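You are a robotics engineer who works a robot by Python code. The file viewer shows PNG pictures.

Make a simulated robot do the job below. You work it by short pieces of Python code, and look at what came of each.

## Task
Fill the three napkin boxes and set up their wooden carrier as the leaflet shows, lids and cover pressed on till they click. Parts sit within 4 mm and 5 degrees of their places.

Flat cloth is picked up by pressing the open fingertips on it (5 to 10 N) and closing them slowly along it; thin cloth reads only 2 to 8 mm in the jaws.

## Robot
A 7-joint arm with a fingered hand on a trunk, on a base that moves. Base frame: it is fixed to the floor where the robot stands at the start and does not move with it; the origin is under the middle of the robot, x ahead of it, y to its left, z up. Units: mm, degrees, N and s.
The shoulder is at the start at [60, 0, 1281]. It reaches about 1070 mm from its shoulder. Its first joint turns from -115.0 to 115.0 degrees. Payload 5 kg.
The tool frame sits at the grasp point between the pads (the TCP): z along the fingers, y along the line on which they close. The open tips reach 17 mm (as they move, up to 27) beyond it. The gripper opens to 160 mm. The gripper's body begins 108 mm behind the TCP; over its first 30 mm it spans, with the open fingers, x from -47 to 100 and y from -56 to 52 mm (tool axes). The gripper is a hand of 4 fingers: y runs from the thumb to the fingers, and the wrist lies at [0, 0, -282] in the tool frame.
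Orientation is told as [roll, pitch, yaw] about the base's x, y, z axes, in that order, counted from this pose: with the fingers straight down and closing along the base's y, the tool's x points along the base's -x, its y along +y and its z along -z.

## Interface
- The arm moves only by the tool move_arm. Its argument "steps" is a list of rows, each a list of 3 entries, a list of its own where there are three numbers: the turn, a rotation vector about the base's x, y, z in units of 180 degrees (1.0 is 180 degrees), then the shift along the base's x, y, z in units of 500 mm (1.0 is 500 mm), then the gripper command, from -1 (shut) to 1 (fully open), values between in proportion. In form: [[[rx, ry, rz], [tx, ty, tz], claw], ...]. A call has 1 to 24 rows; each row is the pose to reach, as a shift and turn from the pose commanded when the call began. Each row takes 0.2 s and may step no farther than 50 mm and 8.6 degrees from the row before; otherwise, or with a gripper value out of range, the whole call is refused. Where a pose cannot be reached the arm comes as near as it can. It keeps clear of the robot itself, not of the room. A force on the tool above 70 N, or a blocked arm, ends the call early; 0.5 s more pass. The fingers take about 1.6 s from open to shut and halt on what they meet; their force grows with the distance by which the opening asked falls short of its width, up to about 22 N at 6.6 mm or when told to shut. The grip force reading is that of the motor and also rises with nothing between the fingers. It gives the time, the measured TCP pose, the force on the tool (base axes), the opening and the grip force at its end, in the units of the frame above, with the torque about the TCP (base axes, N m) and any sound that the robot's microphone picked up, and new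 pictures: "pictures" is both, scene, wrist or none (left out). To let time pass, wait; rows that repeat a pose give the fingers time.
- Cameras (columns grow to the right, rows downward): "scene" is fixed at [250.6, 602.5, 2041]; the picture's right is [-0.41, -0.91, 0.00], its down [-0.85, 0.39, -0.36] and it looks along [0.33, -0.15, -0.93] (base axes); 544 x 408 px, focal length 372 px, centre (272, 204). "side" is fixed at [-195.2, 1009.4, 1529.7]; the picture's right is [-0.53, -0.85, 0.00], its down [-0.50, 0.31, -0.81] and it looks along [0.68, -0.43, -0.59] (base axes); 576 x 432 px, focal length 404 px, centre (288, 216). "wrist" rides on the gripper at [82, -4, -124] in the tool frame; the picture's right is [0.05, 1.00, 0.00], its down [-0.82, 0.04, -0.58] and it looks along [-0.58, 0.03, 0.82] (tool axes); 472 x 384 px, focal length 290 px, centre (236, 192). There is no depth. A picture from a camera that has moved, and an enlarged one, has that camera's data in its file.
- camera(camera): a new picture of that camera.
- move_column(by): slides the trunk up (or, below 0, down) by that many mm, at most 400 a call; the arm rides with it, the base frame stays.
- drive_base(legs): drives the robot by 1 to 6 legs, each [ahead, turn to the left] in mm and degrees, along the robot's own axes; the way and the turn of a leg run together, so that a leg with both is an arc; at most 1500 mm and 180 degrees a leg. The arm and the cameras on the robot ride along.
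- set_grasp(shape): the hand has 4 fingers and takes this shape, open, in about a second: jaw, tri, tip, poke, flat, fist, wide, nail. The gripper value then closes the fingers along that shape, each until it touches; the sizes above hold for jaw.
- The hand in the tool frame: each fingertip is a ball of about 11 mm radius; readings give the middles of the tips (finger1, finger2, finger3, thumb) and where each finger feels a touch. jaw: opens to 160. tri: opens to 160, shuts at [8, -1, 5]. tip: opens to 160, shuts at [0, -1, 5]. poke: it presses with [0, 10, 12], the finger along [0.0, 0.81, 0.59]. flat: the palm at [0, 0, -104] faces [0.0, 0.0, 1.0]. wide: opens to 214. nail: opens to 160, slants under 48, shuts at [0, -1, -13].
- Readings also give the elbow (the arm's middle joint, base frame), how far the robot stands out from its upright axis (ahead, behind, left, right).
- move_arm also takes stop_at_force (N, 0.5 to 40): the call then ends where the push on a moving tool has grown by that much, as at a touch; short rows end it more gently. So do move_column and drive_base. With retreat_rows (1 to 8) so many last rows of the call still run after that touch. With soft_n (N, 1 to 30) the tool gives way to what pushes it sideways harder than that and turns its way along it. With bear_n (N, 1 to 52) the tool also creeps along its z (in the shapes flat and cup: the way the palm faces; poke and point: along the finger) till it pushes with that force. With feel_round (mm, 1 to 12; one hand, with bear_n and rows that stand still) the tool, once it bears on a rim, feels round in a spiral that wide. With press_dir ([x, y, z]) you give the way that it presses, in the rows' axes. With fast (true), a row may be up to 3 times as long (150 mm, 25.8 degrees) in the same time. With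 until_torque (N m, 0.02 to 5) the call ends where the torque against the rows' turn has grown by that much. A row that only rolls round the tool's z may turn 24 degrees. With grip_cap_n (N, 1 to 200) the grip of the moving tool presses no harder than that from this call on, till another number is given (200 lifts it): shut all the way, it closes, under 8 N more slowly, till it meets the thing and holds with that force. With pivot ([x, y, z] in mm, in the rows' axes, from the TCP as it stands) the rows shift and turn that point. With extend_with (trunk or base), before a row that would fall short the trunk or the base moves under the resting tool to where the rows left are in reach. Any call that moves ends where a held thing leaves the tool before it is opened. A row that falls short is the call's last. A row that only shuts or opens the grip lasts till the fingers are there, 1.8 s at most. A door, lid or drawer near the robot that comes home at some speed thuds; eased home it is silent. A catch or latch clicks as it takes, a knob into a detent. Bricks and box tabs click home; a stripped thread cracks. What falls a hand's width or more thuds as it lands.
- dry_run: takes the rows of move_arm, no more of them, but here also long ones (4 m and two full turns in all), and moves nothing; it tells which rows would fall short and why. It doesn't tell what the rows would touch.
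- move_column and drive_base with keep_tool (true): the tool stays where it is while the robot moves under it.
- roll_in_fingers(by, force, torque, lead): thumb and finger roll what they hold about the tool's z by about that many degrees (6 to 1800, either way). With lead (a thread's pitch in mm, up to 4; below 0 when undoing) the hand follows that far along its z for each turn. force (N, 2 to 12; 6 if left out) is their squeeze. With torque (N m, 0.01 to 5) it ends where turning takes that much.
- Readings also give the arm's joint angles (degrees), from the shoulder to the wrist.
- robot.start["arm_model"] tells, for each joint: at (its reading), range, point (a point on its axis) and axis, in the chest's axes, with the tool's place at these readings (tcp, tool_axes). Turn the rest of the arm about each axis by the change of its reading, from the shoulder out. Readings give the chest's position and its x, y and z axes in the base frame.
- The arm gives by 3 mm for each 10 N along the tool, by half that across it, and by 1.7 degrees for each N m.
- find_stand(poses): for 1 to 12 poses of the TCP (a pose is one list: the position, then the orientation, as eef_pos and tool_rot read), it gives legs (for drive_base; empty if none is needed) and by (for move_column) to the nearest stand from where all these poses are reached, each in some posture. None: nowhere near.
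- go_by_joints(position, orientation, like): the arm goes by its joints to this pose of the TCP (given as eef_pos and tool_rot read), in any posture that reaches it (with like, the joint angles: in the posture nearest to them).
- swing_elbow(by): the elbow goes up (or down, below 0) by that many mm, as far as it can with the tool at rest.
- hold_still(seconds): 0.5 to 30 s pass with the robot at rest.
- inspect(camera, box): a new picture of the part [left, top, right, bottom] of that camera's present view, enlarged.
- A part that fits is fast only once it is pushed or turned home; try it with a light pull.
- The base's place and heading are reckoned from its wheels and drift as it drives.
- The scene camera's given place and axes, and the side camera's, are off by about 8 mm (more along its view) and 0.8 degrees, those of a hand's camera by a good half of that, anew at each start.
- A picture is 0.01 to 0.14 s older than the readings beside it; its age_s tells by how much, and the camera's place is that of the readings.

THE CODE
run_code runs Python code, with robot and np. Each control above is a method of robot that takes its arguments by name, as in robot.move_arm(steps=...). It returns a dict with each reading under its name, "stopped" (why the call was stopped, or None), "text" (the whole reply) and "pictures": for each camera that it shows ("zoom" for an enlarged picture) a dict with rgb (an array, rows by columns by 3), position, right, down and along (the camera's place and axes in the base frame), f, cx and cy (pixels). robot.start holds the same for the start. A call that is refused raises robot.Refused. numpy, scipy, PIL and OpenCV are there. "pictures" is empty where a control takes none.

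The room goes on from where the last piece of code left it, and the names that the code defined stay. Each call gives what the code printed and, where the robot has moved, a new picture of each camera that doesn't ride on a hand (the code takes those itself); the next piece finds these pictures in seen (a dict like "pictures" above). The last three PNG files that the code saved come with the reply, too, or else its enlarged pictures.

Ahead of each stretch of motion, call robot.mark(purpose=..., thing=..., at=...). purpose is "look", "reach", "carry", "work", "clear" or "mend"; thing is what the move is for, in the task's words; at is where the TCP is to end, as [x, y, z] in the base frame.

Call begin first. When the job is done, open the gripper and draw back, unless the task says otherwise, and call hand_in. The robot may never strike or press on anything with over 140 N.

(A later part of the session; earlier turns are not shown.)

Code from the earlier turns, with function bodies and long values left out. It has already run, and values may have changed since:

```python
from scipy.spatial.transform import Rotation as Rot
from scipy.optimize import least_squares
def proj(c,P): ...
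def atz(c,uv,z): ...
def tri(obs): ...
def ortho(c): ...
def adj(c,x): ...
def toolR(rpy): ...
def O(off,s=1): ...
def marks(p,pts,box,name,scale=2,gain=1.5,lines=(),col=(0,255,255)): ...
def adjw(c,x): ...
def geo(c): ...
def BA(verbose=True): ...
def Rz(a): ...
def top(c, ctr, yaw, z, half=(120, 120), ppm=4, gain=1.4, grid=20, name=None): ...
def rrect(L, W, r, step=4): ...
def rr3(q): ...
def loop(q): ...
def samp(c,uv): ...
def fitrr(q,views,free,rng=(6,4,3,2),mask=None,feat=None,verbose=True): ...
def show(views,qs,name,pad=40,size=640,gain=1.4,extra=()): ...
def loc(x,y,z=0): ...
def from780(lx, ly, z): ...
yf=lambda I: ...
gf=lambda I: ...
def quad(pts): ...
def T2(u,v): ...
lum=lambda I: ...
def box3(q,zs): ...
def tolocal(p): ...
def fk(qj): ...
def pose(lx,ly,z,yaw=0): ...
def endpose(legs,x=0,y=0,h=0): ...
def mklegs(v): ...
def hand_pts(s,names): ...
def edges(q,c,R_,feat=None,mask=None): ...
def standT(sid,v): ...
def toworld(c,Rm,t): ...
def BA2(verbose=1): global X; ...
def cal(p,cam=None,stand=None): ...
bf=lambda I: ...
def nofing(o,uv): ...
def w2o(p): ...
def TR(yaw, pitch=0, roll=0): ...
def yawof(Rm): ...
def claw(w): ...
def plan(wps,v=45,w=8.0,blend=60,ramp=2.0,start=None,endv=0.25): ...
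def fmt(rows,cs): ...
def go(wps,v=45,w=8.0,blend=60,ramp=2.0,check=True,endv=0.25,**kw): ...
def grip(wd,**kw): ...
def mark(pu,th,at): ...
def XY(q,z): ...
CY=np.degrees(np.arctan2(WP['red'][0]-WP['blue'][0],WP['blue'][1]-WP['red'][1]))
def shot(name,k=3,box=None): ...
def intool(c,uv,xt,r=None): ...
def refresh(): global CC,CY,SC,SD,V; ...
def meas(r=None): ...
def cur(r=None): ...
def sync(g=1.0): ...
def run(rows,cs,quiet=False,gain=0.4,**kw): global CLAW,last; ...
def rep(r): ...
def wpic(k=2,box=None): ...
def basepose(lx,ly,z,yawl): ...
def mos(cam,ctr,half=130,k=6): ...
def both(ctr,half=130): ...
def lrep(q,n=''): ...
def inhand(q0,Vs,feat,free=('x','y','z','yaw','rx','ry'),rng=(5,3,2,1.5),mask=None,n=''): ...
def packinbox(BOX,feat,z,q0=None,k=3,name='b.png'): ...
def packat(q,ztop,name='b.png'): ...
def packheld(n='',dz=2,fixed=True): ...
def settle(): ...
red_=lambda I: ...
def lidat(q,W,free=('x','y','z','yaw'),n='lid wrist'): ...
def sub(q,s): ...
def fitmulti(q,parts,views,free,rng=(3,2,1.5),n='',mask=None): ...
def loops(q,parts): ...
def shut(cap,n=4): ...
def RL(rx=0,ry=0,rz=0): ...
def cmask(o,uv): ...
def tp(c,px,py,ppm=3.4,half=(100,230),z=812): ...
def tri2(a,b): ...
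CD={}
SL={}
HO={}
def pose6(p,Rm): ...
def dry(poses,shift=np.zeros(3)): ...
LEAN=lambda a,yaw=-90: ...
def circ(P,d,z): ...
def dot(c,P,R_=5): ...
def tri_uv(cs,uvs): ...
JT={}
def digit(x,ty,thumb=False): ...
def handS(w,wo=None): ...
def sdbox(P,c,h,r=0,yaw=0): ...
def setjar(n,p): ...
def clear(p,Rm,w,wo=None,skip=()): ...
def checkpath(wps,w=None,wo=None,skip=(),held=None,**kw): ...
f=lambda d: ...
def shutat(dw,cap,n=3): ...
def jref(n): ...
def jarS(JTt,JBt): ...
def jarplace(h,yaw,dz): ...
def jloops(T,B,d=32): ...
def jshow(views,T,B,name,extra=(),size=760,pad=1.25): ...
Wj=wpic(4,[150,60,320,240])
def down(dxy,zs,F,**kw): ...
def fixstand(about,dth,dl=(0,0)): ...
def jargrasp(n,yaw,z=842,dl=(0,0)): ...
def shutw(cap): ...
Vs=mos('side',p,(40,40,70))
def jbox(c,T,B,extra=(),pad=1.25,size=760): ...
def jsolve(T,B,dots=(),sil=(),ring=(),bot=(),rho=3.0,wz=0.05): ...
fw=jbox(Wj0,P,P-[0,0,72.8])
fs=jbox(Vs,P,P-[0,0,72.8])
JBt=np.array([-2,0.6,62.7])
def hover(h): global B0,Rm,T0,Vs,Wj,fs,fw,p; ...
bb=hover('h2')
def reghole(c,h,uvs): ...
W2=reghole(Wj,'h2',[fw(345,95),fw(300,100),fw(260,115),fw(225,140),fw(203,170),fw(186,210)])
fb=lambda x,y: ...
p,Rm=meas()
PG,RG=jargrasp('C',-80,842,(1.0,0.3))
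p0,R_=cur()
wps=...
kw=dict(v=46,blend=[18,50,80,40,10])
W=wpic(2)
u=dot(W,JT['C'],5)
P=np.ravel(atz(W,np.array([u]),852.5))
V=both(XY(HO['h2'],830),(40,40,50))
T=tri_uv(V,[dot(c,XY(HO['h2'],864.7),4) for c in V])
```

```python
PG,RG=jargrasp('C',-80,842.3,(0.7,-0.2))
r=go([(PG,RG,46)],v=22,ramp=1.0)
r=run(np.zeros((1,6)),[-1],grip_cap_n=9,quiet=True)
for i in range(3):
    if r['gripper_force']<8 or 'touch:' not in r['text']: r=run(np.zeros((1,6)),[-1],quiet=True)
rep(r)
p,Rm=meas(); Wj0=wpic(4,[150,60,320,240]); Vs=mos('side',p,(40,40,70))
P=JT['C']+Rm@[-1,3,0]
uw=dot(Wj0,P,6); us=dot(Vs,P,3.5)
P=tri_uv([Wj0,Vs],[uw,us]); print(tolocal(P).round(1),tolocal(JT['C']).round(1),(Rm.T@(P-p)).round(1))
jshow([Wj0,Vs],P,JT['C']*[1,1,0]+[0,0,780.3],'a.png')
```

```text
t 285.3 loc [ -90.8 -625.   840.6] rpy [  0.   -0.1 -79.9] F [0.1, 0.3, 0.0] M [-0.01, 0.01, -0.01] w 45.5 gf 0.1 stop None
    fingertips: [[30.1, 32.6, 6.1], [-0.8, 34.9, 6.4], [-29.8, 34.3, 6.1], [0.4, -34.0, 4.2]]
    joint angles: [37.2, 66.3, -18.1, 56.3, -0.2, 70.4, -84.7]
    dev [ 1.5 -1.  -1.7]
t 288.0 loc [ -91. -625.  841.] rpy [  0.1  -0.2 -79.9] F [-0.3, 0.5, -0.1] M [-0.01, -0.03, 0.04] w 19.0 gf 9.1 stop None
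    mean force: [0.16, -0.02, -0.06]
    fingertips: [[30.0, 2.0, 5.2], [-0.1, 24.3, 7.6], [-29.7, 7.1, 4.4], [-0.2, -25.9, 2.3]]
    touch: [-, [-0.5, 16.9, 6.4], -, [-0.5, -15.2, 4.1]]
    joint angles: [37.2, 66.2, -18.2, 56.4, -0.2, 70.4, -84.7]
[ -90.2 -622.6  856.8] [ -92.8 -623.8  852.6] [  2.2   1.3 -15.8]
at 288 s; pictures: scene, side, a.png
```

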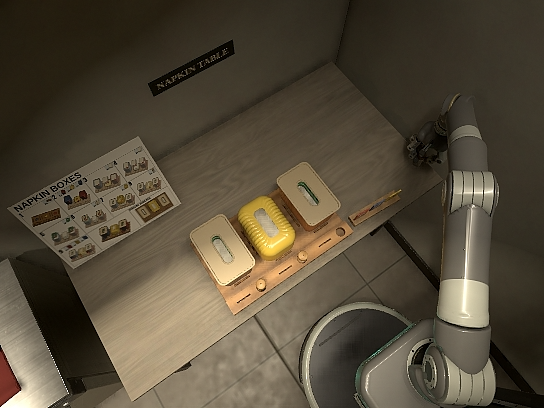

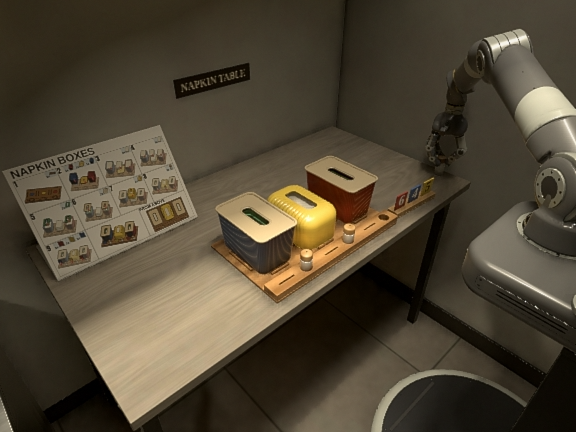

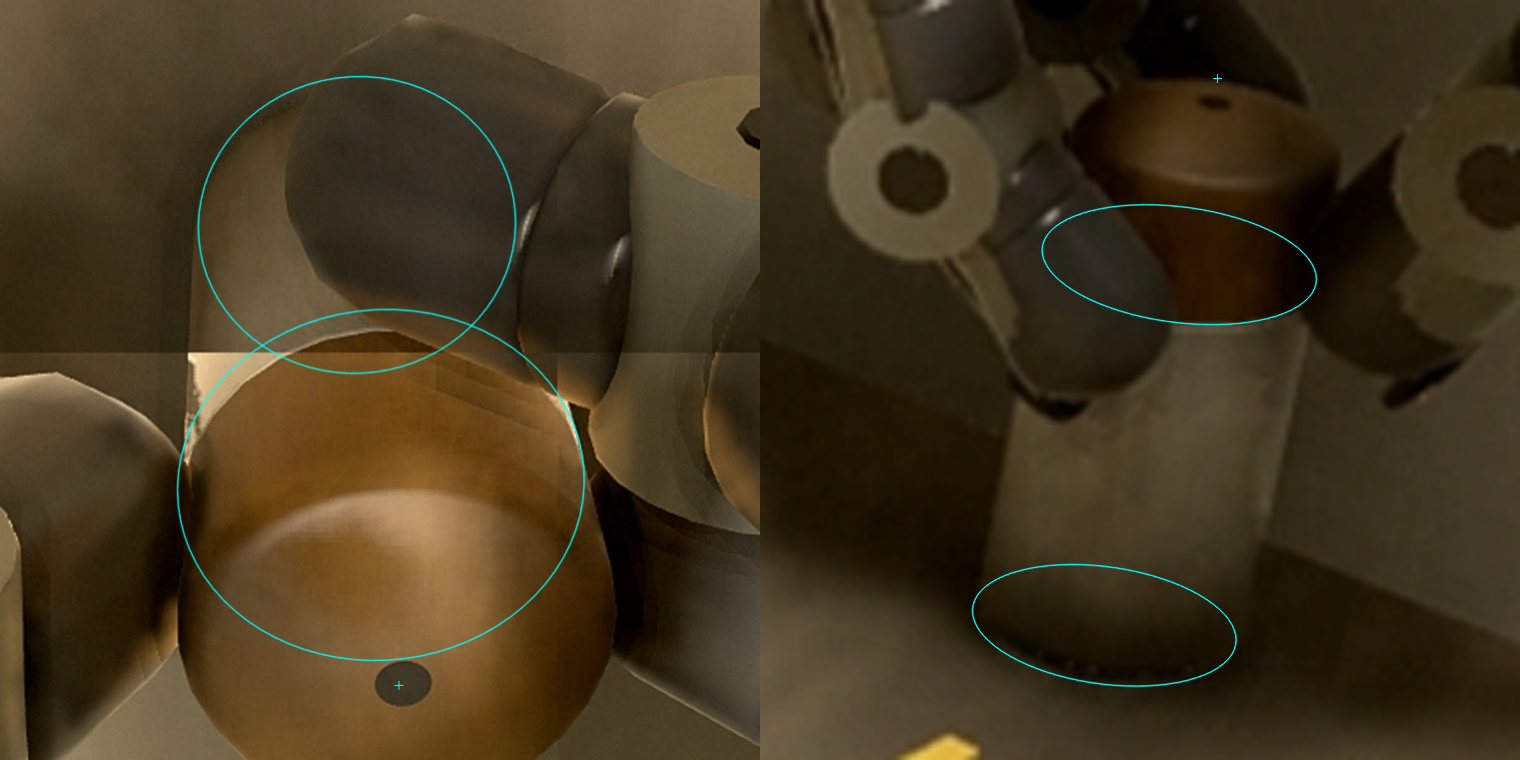

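```python
P=np.ravel(atz(Wj0,np.array([uw]),853)); print((Rm.T@(P-p)).round(1))
JTt=np.array([-0.3,1.0,-12.]); JBt=np.array([-0.3,-1.9,60.7])
PH,RH=jarplace('h3',17,9)
p0,R_=cur()
wps=[(p0+[0,0,60],None,None),(loc(-130,-520,945),TR(CY-60),None),(loc(-185,-330,950),TR(CY+0),None),(loc(-170,-225,940),TR(CY+17),None),(PH+[0,0,35],RH,None),(PH,RH,None)]
kw=dict(v=46,blend=[25,50,60,30,20,10])
checkpath(wps,w=26,wo=-8,skip=['jarC'],held=jarS(JTt,JBt),**kw)
print(clear(PH-[0,0,29],RH,26,-8,skip=['jarC','rail']),clear(PH-[0,0,29],RH,50,skip=['jarC','rail']))
mark('carry','toothpick jar',PH-[0,0,29])
r=go(wps,**kw)
bb=hover('h3')
```

```text
[ -0.5   1.8 -12. ]
17 [(28.0, 'wall', 69.2, 'wall'), (31.8, 'wall', 73.4, 'wall'), (64.4, 'wall', 109.1, 'wall'), (81.6, 'cardyellow', 78.9, 'cardyellow'), (74.5, 'cardyellow', 51.6, 'cardyellow'), (74.4, 'cardyellow', 34.1, 'cardyellow'), (75.5, 'cardyellow', 27.0, 'cardyellow'), (75.9, 'cardyellow', 27.5, 'cardyellow'), (76.4, 'cardblue', 29.0, 'cardyellow'), (77.3, 'cardblue', 32.1, 'cardblue'), (77.7, 'cardblue', 36.5, 'cardblue'), (77.2, 'cardred', 39.7, 'cardred'), (59.6, 'redlid', 37.6, 'cardred'), (34.8, 'redlid', 39.4, 'cardred'), (12.2, 'redlid', 37.0, 'redlid'), (11.1, 'redbox', 15.4, 'rail'), (11.1, 'redbox', 4.0, 'rail')]
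(np.float64(11.1), 'redbox') (np.float64(11.5), 'cardred')
t 291.8 loc [-149.4 -206.5  881.8] rpy [ 2.2  0.2 17.2] F [0.7, -0.2, -0.2] M [0.0, 0.0, -0.01] w 14.7 gf 8.7 stop None
    fingertips: [[30.0, -1.3, 4.3], [0.0, 23.2, 7.2], [-30.8, 3.9, 4.1], [-0.3, -25.8, 2.6]]
    touch: [-, [-0.6, 16.5, 6.7], -, [-0.7, -14.9, 4.7]]
    joint angles: [18.6, 30.0, 5.1, 119.6, -10.6, 36.8, -130.2]
    dev [ 0.6  0.5 -0. ]
foot [-149.4 -206.1  821.1]
at 292 s; pictures: scene, side, a.png, b.png
```

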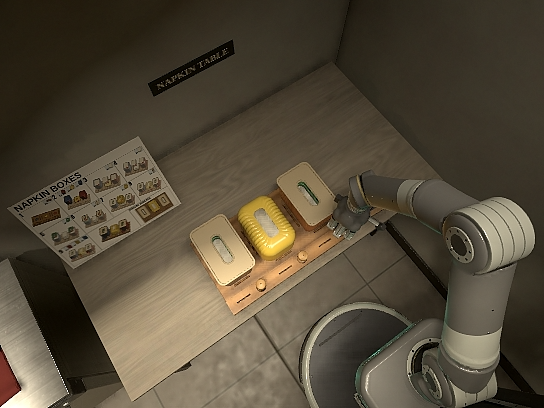

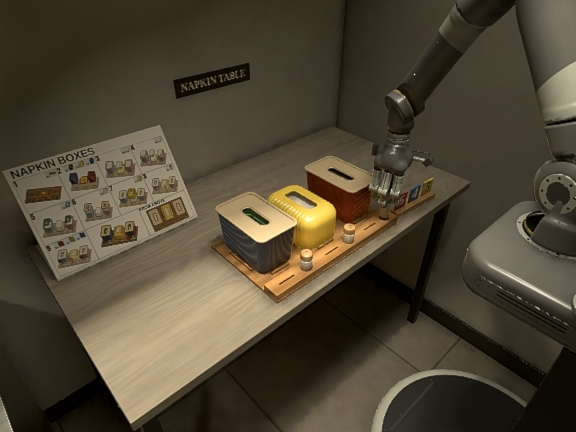

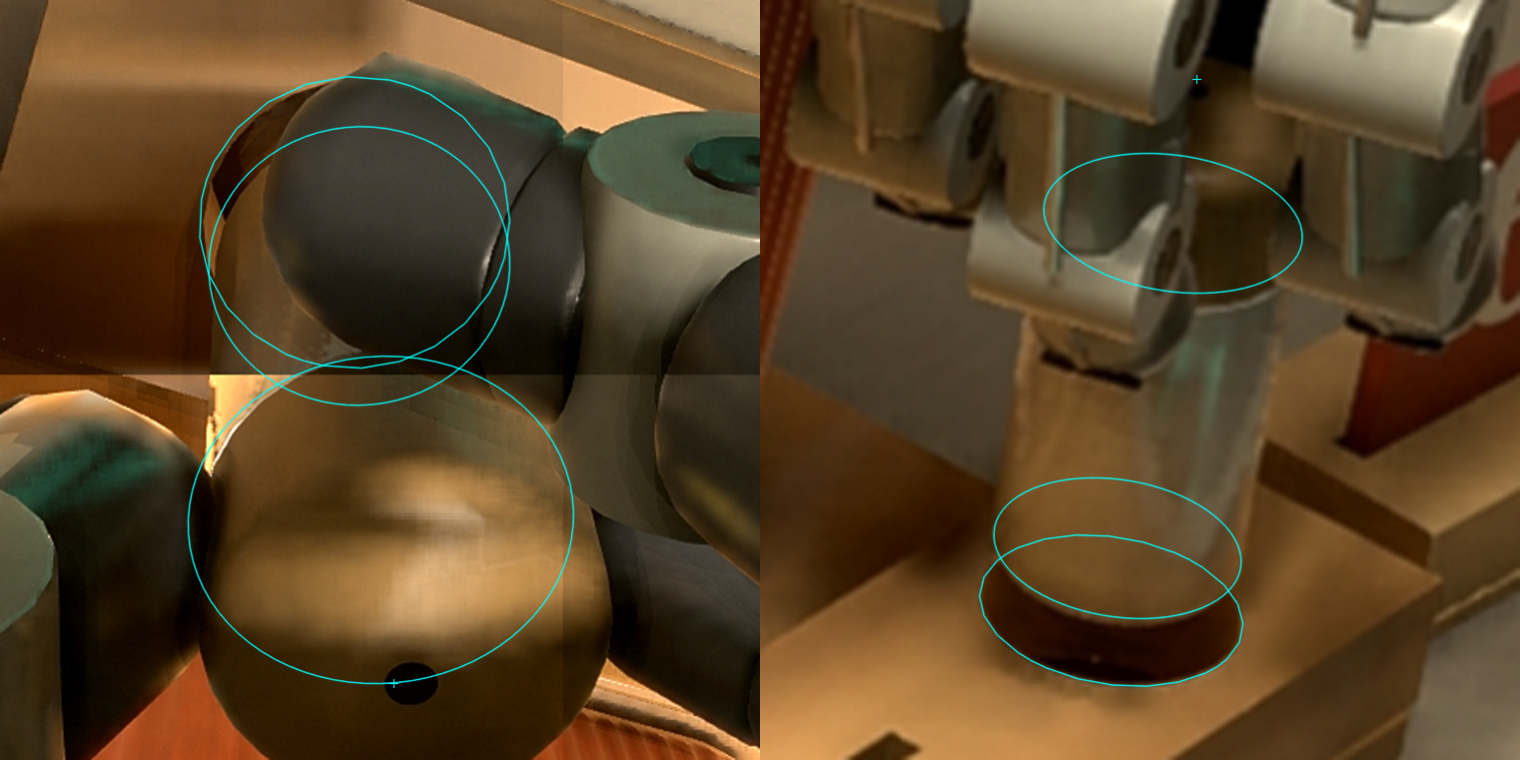

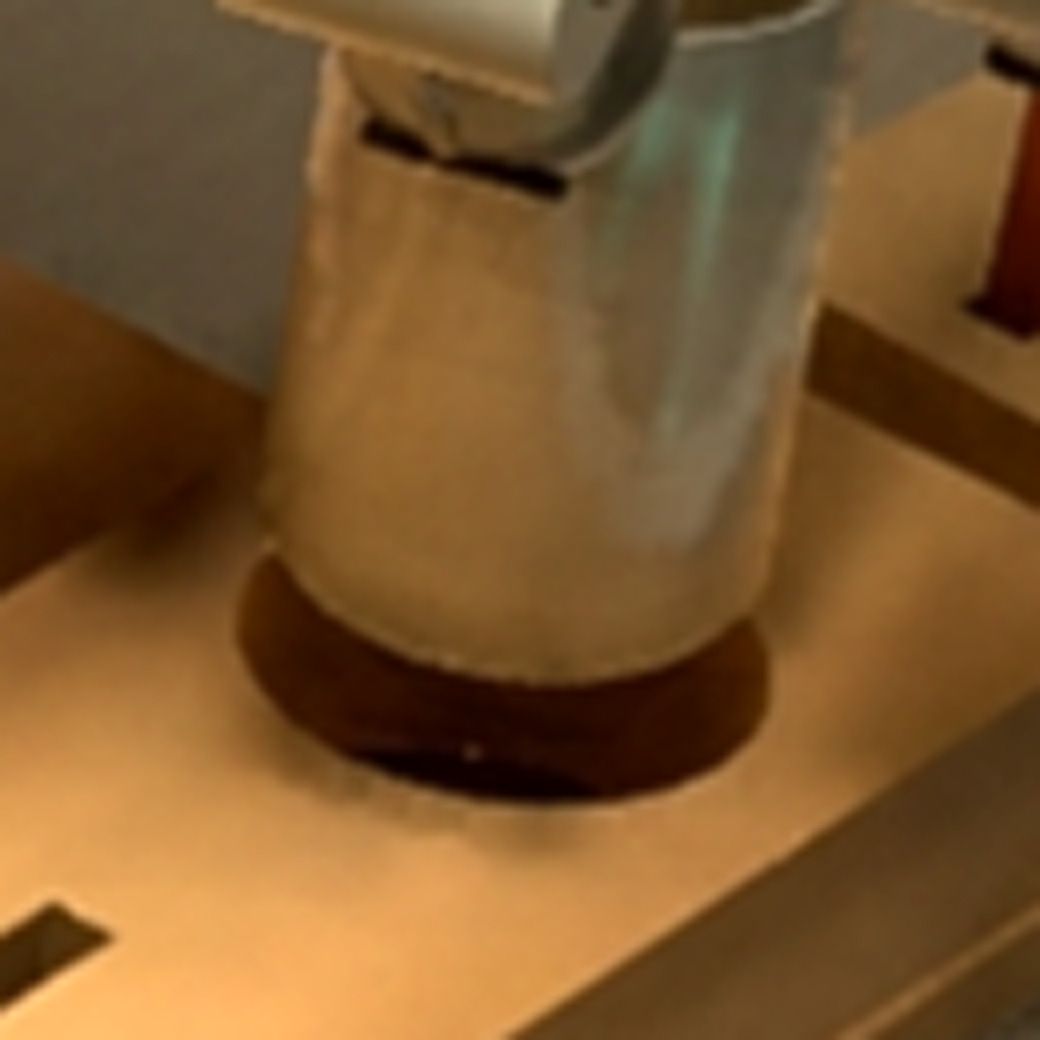

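```python
W2=reghole(Wj,'h3',[fw(330,84),fw(290,97),fw(255,120),fw(230,148),fw(212,187)])
T,B=jsolve(T0,B0,dots=[(W2,fw(411,684)),(Vs,fs(1197,91))],sil=[(W2,fw(213,320)),(W2,fw(209,420)),(Vs,fb(260,490)),(Vs,fb(315,100)),(Vs,fb(780,540)),(Vs,fb(850,100))],ring=[(W2,fw(330,372)),(Vs,fs(1230,305))],bot=[(W2,fw(258,172)),(W2,fw(228,218)),(Vs,fb(550,686)),(Vs,fb(380,645)),(Vs,fb(690,660))])
```

```text
hole seen off [0.2 0.7 0. ] [-0.   0.   0.   0.  -0.1  0.   0. ]
top [-149.4 -205.   892.6] foot [-149.4 -205.9  819.8] lean 0.7 res [-0.3  0.1 -0.2  0.4  0.3 -0.  -0.1 -0.  -0.2  0.2  0.1 -0.4 -0.3  0.4
  0.2 -0.1 -0.  -0.1  0. ]
at 292 s; pictures: none, as the robot has not moved
```

```python
r=down((-0.7,-0.9),[4,9,14,19,24,28,31],3.5)
p,Rm=meas(); print('jar bottom',tolocal(p+Rm@JBt).round(1))
```

```text
t 294.0 loc [-149.  -206.4  852.8] rpy [ 2.3 -0.1 17.1] F [0.8, -0.9, 1.5] M [0.01, 0.04, 0.02] w 15.1 gf 9.0 stop stopped in row 7: the force on the tool changed by as much as was asked; the commanded pose now lies on the row's line, as far along as the tool got
    fingertips: [[30.0, -1.3, 4.3], [0.0, 23.2, 7.2], [-30.8, 3.9, 4.1], [-0.3, -25.8, 2.6]]
    touch: [-, [0.1, 16.0, 6.7], -, [0.2, -15.2, 4.5]]
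    joint angles: [18.7, 33.6, 5.1, 119.4, -10.1, 32.7, -128.9]
    dev [ 1.5  1.5 -0. ]
jar bottom [-148.8 -205.7  792.1]
at 294 s; pictures: scene, side
```

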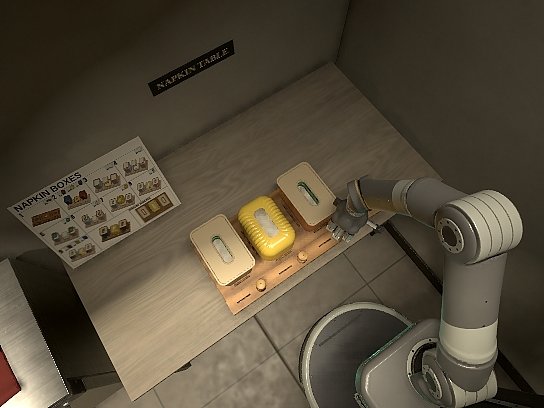

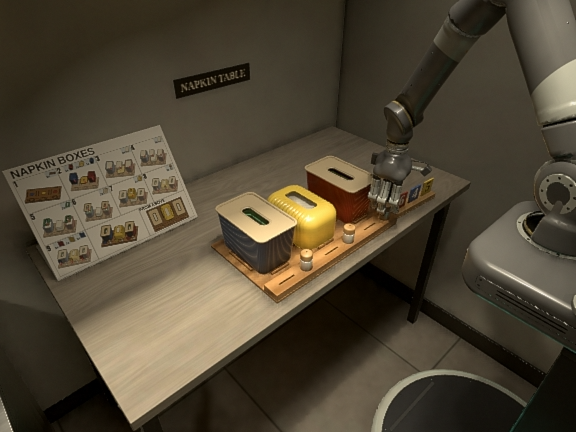

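```python
setjar('C',(-149.9,-206.4,864.7))
PINCH=np.array([0,-1,5.2])
for n in ('blue','yellow','red'):
    S=XY(SL[n],812.1)
    for depth,beta in ((-8,3),(0,3),(0,0),(5,2),(10,0),(20,0)):
        pin=S+[0,0,-depth]+58*(RL(0,-beta,0)@[0,0,1])
        print(n,depth,beta,[(a,float(clear(pin-LEAN(a)@PINCH,LEAN(a),2,-2,skip=['rail'])[0])) for a in (5,8,10,12,15,18,21)])
    print(' open',[(a,)+clear(pin-LEAN(a)@PINCH,LEAN(a),14,skip=['rail']) for a in (10,15,18,21)])
sh=np.zeros(3)
print(dry([(loc(-150,-300,930),TR(CY-60)),(loc(-153,-436,848),LEAN(5,-94)),(loc(-175,-139,945),LEAN(10)),(loc(-150,-139,856),LEAN(20)),(loc(-155,-139,905),LEAN(20)),(loc(-170,-160,930),LEAN(12)),(loc(-150,26,856),LEAN(20)),(loc(-150,191,856),LEAN(20))]))
```

```text
blue -8 3 [(5, -0.9), (8, 2.1), (10, 3.9), (12, 5.8), (15, 8.7), (18, 11.2), (21, 13.8)]
blue 0 3 [(5, -4.1), (8, -0.7), (10, 1.6), (12, 3.7), (15, 6.8), (18, 9.9), (21, 11.0)]
blue 0 0 [(5, -6.9), (8, -3.4), (10, -1.2), (12, 0.8), (15, 3.8), (18, 7.0), (21, 9.8)]
blue 5 2 [(5, -7.0), (8, -3.3), (10, -0.8), (12, 1.4), (15, 4.7), (18, 8.1), (21, 9.2)]
blue 10 0 [(5, -9.5), (8, -6.5), (10, -4.3), (12, -2.0), (15, 1.7), (18, 5.2), (21, 8.6)]
blue 20 0 [(5, -7.3), (8, -5.0), (10, -3.9), (12, -2.2), (15, 1.0), (18, 4.3), (21, 7.8)]
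 open [(10, np.float64(-6.7), 'bluelid'), (15, np.float64(-1.2), 'bluelid'), (18, np.float64(2.2), 'bluelid'), (21, np.float64(5.8), 'bluelid')]
yellow -8 3 [(5, 13.9), (8, 14.3), (10, 14.5), (12, 14.8), (15, 15.1), (18, 15.5), (21, 15.9)]
yellow 0 3 [(5, 9.8), (8, 10.0), (10, 10.2), (12, 10.3), (15, 10.6), (18, 10.8), (21, 11.0)]
yellow 0 0 [(5, 10.6), (8, 10.8), (10, 10.9), (12, 11.1), (15, 11.3), (18, 11.5), (21, 11.7)]
yellow 5 2 [(5, 8.7), (8, 8.8), (10, 8.9), (12, 9.0), (15, 9.1), (18, 9.2), (21, 9.3)]
yellow 10 0 [(5, 8.2), (8, 9.1), (10, 9.0), (12, 9.0), (15, 9.0), (18, 9.0), (21, 9.0)]
yellow 20 0 [(5, 4.4), (8, 6.7), (10, 8.2), (12, 9.0), (15, 9.0), (18, 9.0), (21, 8.9)]
 open [(10, np.float64(5.6), 'cover'), (15, np.float64(8.7), 'cover'), (18, np.float64(10.4), 'cover'), (21, np.float64(11.7), 'jarA')]
red -8 3 [(5, -1.4), (8, 1.6), (10, 3.5), (12, 5.3), (15, 8.2), (18, 10.7), (21, 13.3)]
red 0 3 [(5, -4.5), (8, -1.2), (10, 1.1), (12, 3.3), (15, 6.3), (18, 9.5), (21, 11.0)]
red 0 0 [(5, -7.3), (8, -3.8), (10, -1.7), (12, 0.3), (15, 3.4), (18, 6.5), (21, 9.3)]
red 5 2 [(5, -7.4), (8, -3.7), (10, -1.2), (12, 0.9), (15, 4.2), (18, 7.7), (21, 9.3)]
red 10 0 [(5, -10.0), (8, -7.0), (10, -4.8), (12, -2.5), (15, 1.2), (18, 4.8), (21, 8.1)]
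red 20 0 [(5, -7.8), (8, -5.4), (10, -4.3), (12, -2.7), (15, 0.5), (18, 3.8), (21, 7.3)]
 open [(10, np.float64(-7.2), 'redlid'), (15, np.float64(-1.7), 'redlid'), (18, np.float64(1.7), 'redlid'), (21, np.float64(5.3), 'redlid')]
every row is in reach
fingertips at the last pose, as now bent (base frame): [[416.0, 643.0, 851.0], [445.0, 618.0, 858.0], [430.0, 585.0, 854.0], [397.0, 610.0, 844.0]]
at 294 s; pictures: scene, side
```

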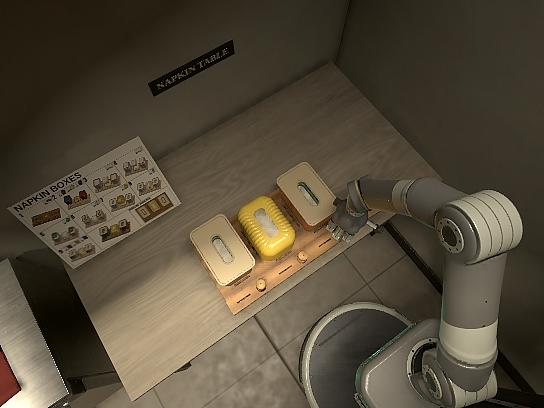

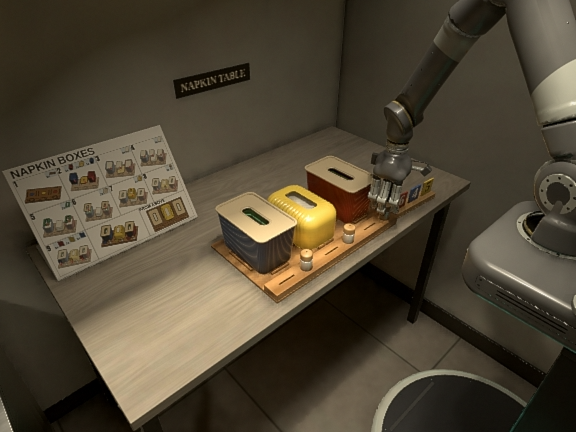

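```python
mark('clear','toothpick jar',cur()[0]+[0,0,45])
r=grip(48)
def cardgrasp(n,al=5,g=12.0):
    q=CD[n]; Rm=Rz(q['yaw'])@Rot.from_euler('y',-al,degrees=True).as_matrix()@Rz(-q['yaw'])@TR(q['yaw']-90)
    return XY(q,854.1-g)-Rm@PINCH,Rm
PG,RG=cardgrasp('yellow'); print(tolocal(PG))
p0,R_=cur()
wps=[(p0+[0,0,45],None,48),(loc(-180,-250,925),TR(CY+2),40),(loc(-170,-400,915),LEAN(4,-70),24),(PG+[0,0,55],RG,24),(PG+[0,0,30],RG,24)]
kw=dict(v=40,w=8.3,blend=[15,30,40,25,10])
checkpath(wps,**kw)
mark('reach','yellow card',PG)
r=go(wps,**kw)
W=wpic(3)
q=inhand(CD['yellow'],[W],None,free=('x','y','yaw'),rng=(1.5,1),n='yellow seen'); lrep(CD['yellow'],'known')
marks(W,[],[200,0,1216,900],'a.png',1.2,1.6,[loop(c) for c in CD.values()])
V=both(XY(HO['h3'],830),(40,40,50)); T=tri_uv(V,[dot(c,XY(HO['h3'],864.7),4) for c in V]); print('jar 3 top',tolocal(T).round(1))
for c in V: c['gain']=1.3
jshow(V,XY(HO['h3'],864.7),XY(HO['h3'],791.9),'b.png',[loop(HO['h3'])],size=400)
```

```text
t 295.5 loc [-150.6 -206.3  853.3] rpy [ 2.3 -0.1 17.1] F [0.1, -0.6, -0.6] M [-0.01, 0.04, -0.03] w 47.9 gf 0.1 stop None
    mean force: [-0.04, -0.1, 0.61]
    fingertips: [[29.3, 33.8, 7.1], [0.9, 34.8, 5.9], [-30.0, 33.8, 7.1], [-0.5, -36.6, 3.9]]
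    joint angles: [18.7, 33.5, 5.1, 119.6, -10.1, 32.6, -128.8]
    dev [-0.3  1.2  0.5]
[-152.74465754 -436.08567762  847.36736817]
18 [(-11.1, 'jarC'), (15.5, 'redbox'), (24.3, 'redlid'), (34.2, 'redlid'), (37.8, 'redlid'), (44.8, 'redlid'), (50.9, 'cardred'), (50.1, 'cardred'), (49.8, 'cardblue'), (48.4, 'cardblue'), (47.4, 'cardblue'), (46.1, 'cardblue'), (44.6, 'cardblue'), (41.8, 'cardblue'), (37.6, 'cardblue'), (34.2, 'cardyellow'), (17.5, 'cardyellow'), (9.7, 'cardyellow')]
t 299.3 loc [-153.  -437.6  877.7] rpy [  5.    0.1 -93.8] F [0.8, 0.0, -0.5] M [0.02, 0.02, 0.01] w 25.0 gf 0.1 stop None
    fingertips: [[30.2, 22.2, 5.9], [-0.4, 22.5, 5.3], [-30.6, 22.4, 5.8], [0.6, -25.0, 4.4]]
    joint angles: [23.1, 38.9, -19.2, 106.1, 15.9, 40.9, -66.6]
    dev [-0.3 -1.5  0.3]
{'rx': 0.0, 'ry': 0.0, 'x': 521.6, 'y': -3.3, 'z': 854.2, 'yaw': 5.7, 'L': 4.0, 'W': 50.0, 'r': 0.2} med 0.06 in 0.97
yellow seen local [-153.9 -436.7  854.2] yaw -4.05 tilt 0 0
known local [-153.3 -436.1  854.2] yaw -3.75 tilt 0 0
jar 3 top [-149.6 -206.8  864.3]
at 299 s; pictures: scene, side, a.png, b.png
```

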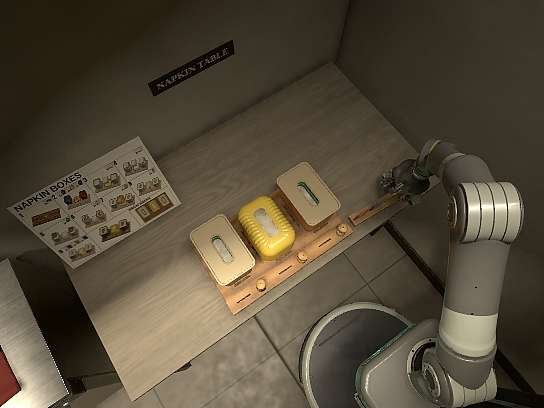

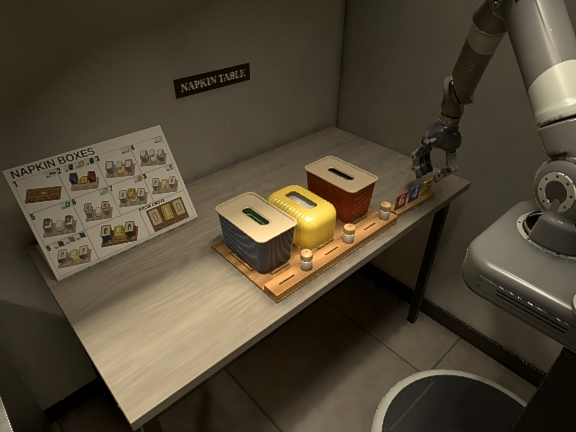

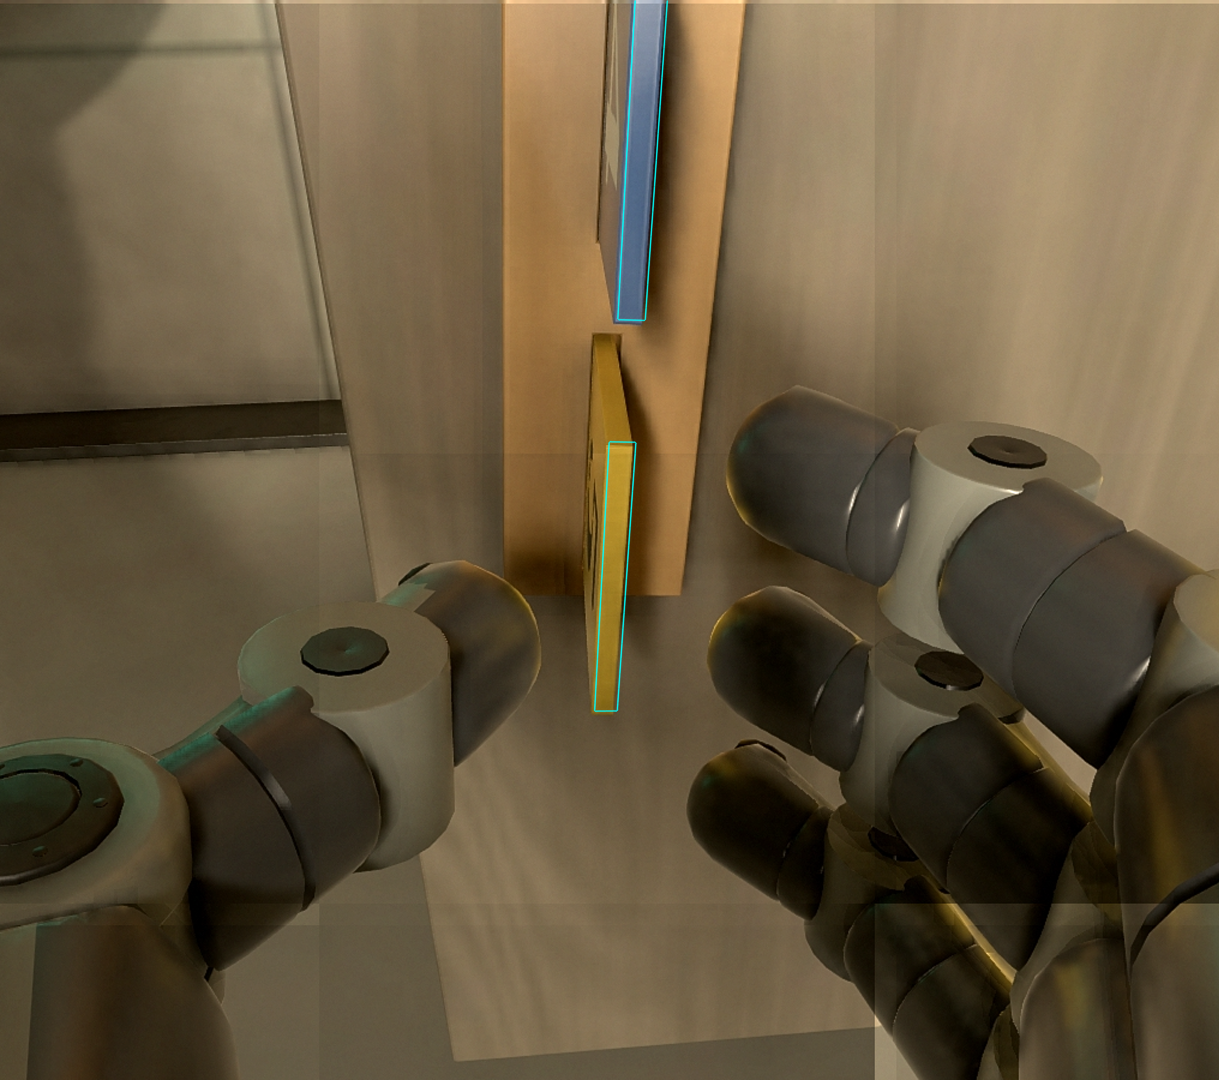

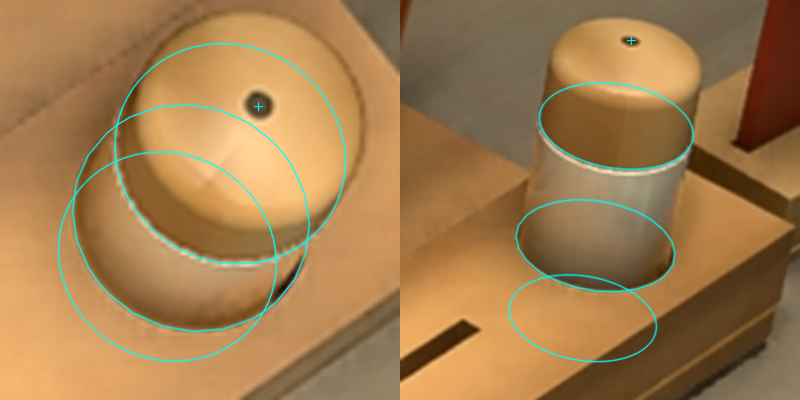

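```python
PG,RG=cardgrasp('yellow'); PG=PG+Rz(CY)@np.array([-0.5,-0.1,0])
r=go([(PG,RG,18)],v=20,ramp=1.0)
W0=wpic(3); q=inhand(CD['yellow'],[W0],None,free=('x','y','yaw'),rng=(1.5,1),n='yellow seen'); p,Rm=meas(); print('card in tool',(Rm.T@(XY(q,842)-p)).round(1))
```

```text
t 300.3 loc [-153.1 -436.   846.3] rpy [  5.2   0.  -93.7] F [-0.5, 0.9, 0.0] M [-0.02, 0.0, 0.02] w 19.8 gf 1.7 stop None
    fingertips: [[30.2, 18.9, 6.4], [0.1, 20.0, 6.2], [-29.8, 20.0, 6.6], [0.5, -19.5, 2.6]]
    joint angles: [24.6, 42.0, -17.2, 106.1, 18.4, 37.2, -67.2]
    dev [ 0.1  0.2 -1.1]
{'rx': 0.0, 'ry': 0.0, 'x': 522.9, 'y': -3.6, 'z': 854.2, 'yaw': 5.7, 'L': 4.0, 'W': 50.0, 'r': 0.2} med 0.05 in 0.97
yellow seen local [-152.6 -437.2  854.2] yaw -4.06 tilt 0 0
card in tool [-1.1  0.2  4.3]
at 300 s; pictures: scene, side, 1858_zoom.png, 1859_zoom.png, 1860_zoom.png
```

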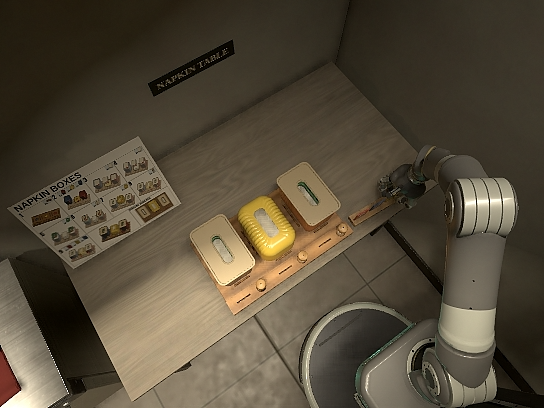

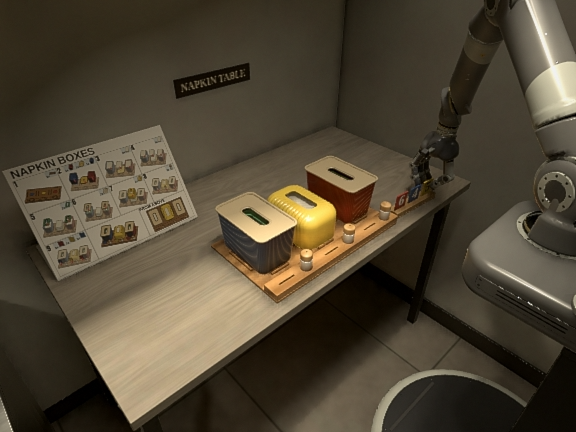

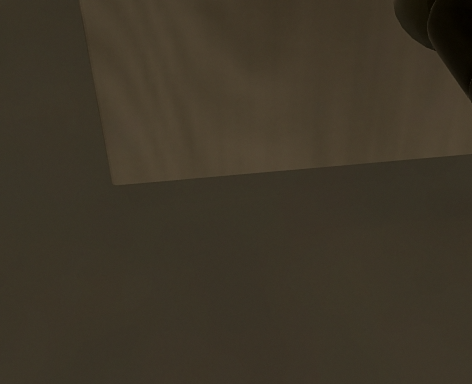

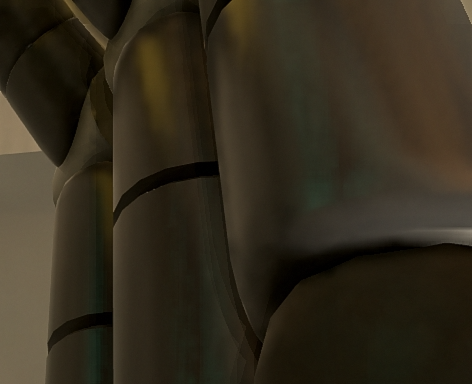

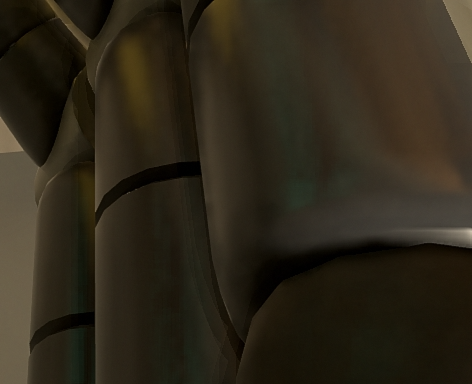

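```python
r=run(np.zeros((1,6)),[-1],grip_cap_n=10,quiet=True)
for i in range(2):
    if r['gripper_force']<8 or 'touch:' not in r['text']: r=run(np.zeros((1,6)),[-1],quiet=True)
rep(r)
p,Rm=meas(); W=wpic(4,[150,20,330,260]); Vs=mos('side',p-[0,0,20],(50,110,60))
marks(W,[],[600,80,1320,1040],'a.png',1.1,1.7,[loop(CD['yellow']),loop(CD['blue'])])
u=proj(Vs,np.array([XY(CD['yellow'],828)]))[0]; marks(Vs,[],[u[0]-170,u[1]-120,u[0]+110,u[1]+150],'b.png',3.6,2.2,[loop(CD['yellow']),loop(CD['blue'])]);
```

```text
t 301.7 loc [-153.1 -436.   846.4] rpy [  5.2   0.1 -93.8] F [-0.1, 0.2, -0.3] M [0.01, 0.02, -0.02] w 1.5 gf 9.1 stop None
    mean force: [0.34, -0.21, 0.17]
    fingertips: [[30.1, 9.1, 5.6], [0.2, 9.9, 5.7], [-29.8, 8.9, 6.0], [0.7, -11.8, 3.1]]
    touch: [[25.2, 3.0, 4.6], [0.1, 2.0, 6.6], [-24.6, 2.7, 5.0], [0.1, -1.7, 3.5]]
    joint angles: [24.7, 41.9, -17.2, 106.1, 18.4, 37.1, -67.2]
at 302 s; pictures: scene, side, a.png, b.png
```

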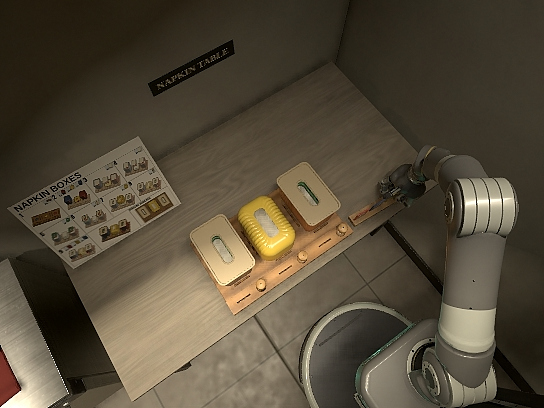

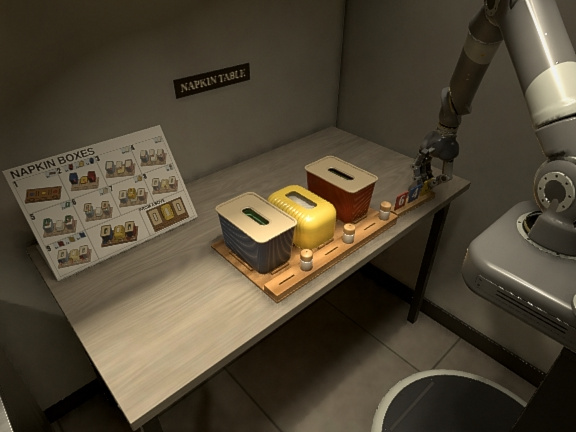

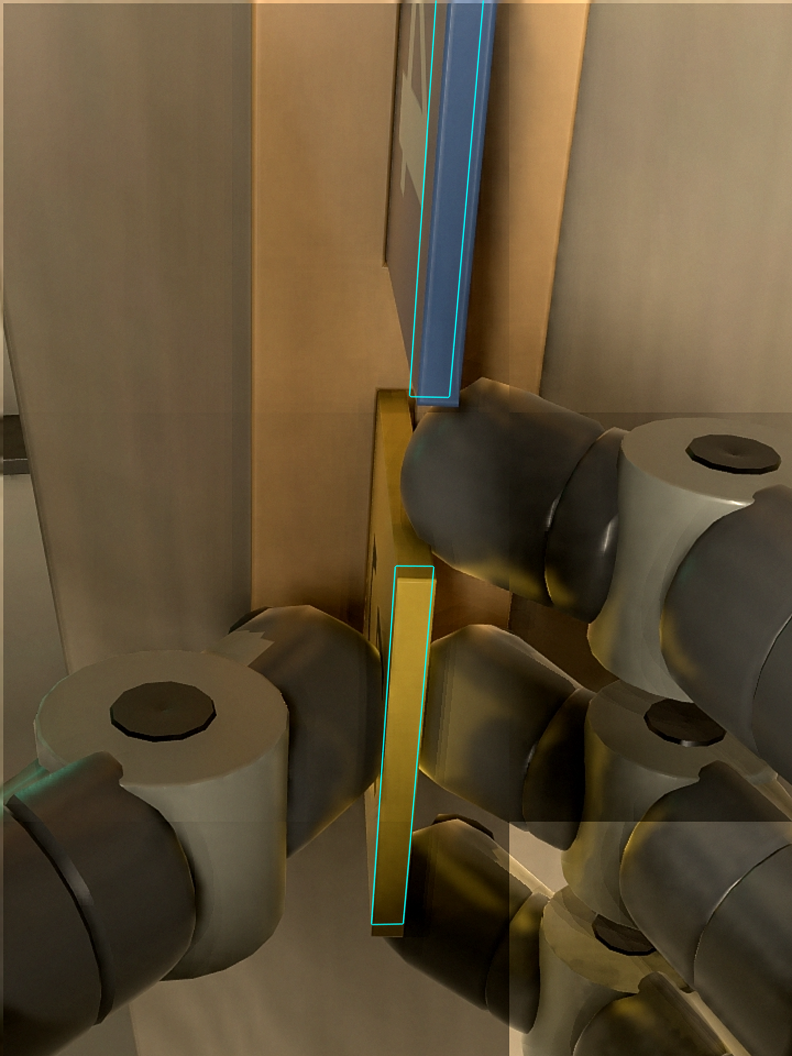

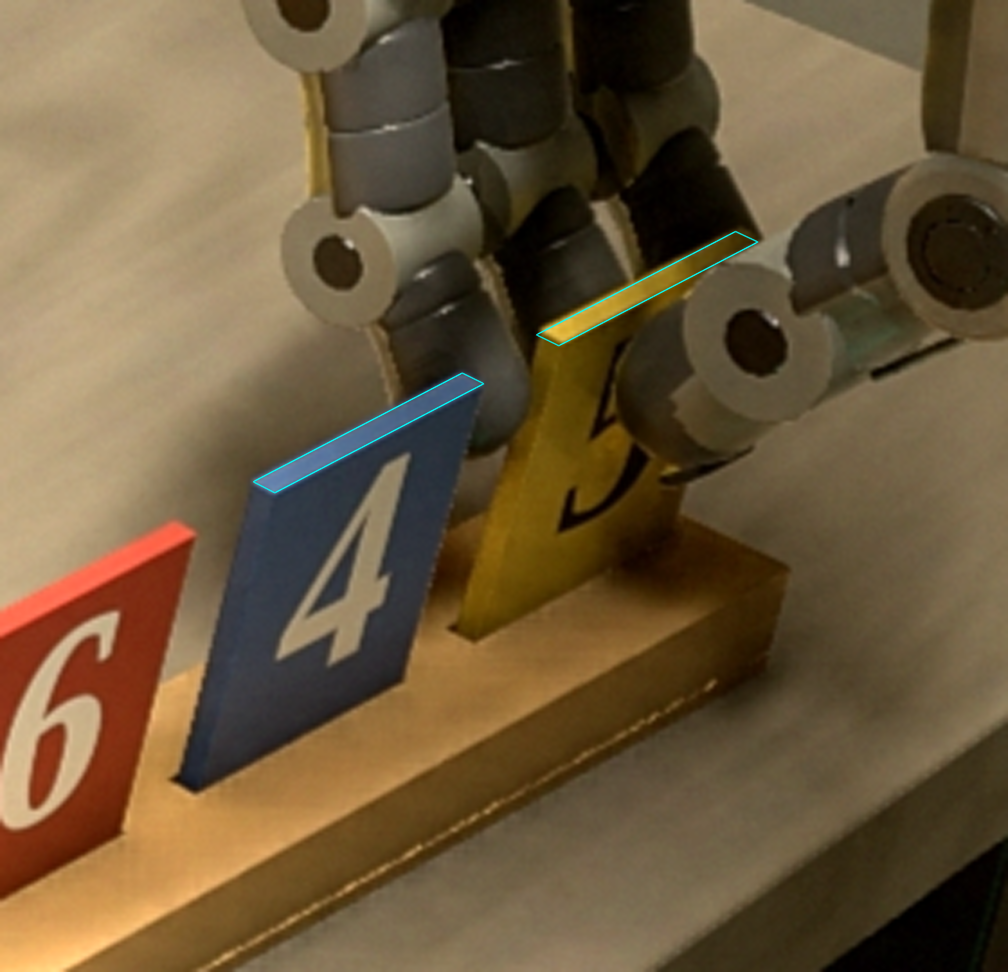

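```python
mark('carry','yellow card',XY(SL['yellow'],855))
p0,R_=cur()
r=go([(p0+[0,0,32],None,None)],v=10,ramp=1.0,endv=0.6)
p,Rm=meas(); W=wpic(4,[150,20,330,260]); Vs=mos('side',p-[0,0,35],(50,110,70))
def cardM(q): return Rz(q['yaw'])@Rot.from_euler('xy',[q.get('rx',0),q.get('ry',0)],degrees=True).as_matrix()
CH=70.0
def cardC(q,H=None):
    H=H or q.get('H',CH); M=cardM(q); o=XY(q,q['z'])
    return {(i,j,k):o+M@[2*i,25*j,-H*k] for i in(-1,1) for j in(-1,1) for k in(0,1)}
def cardE(q):
    C=cardC(q); E=[]
    for a in C:
        for b in C:
            if a<b and sum(x!=y for x,y in zip(a,b))==1: E.append((a,b))
    return C,E
def cardL(q): C,E=cardE(q); return [np.array([C[a],C[b]]) for a,b in E]
q0=dict(CD['yellow'],z=854.2+32,rx=0,ry=0)
marks(W,[],[600,80,1320,1040],'a.png',1.1,1.7,cardL(q0))
u=proj(Vs,np.array([XY(CD['yellow'],845)]))[0]; marks(Vs,[],[u[0]-170,u[1]-120,u[0]+110,u[1]+170],'b.png',3.6,2.2,cardL(q0)+[loop(CD['blue'])]);
```

```text
t 302.8 loc [-153.9 -436.4  879.6] rpy [  5.3   0.1 -93.8] F [-0.9, 0.5, 1.0] M [0.02, 0.0, -0.03] w 1.1 gf 9.6 stop None
    fingertips: [[30.1, 9.1, 5.6], [0.2, 9.9, 5.7], [-29.5, 9.5, 5.2], [0.4, -13.1, 2.7]]
    touch: [[24.5, 2.0, 5.3], [0.4, 1.0, 6.4], [-25.4, 2.2, 5.3], [-0.5, -1.9, 3.8]]
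    joint angles: [23.4, 38.5, -18.8, 106.5, 15.6, 40.6, -66.4]
    dev [-0.7 -0.2  0.4]
at 303 s; pictures: scene, side, a.png, b.png
```

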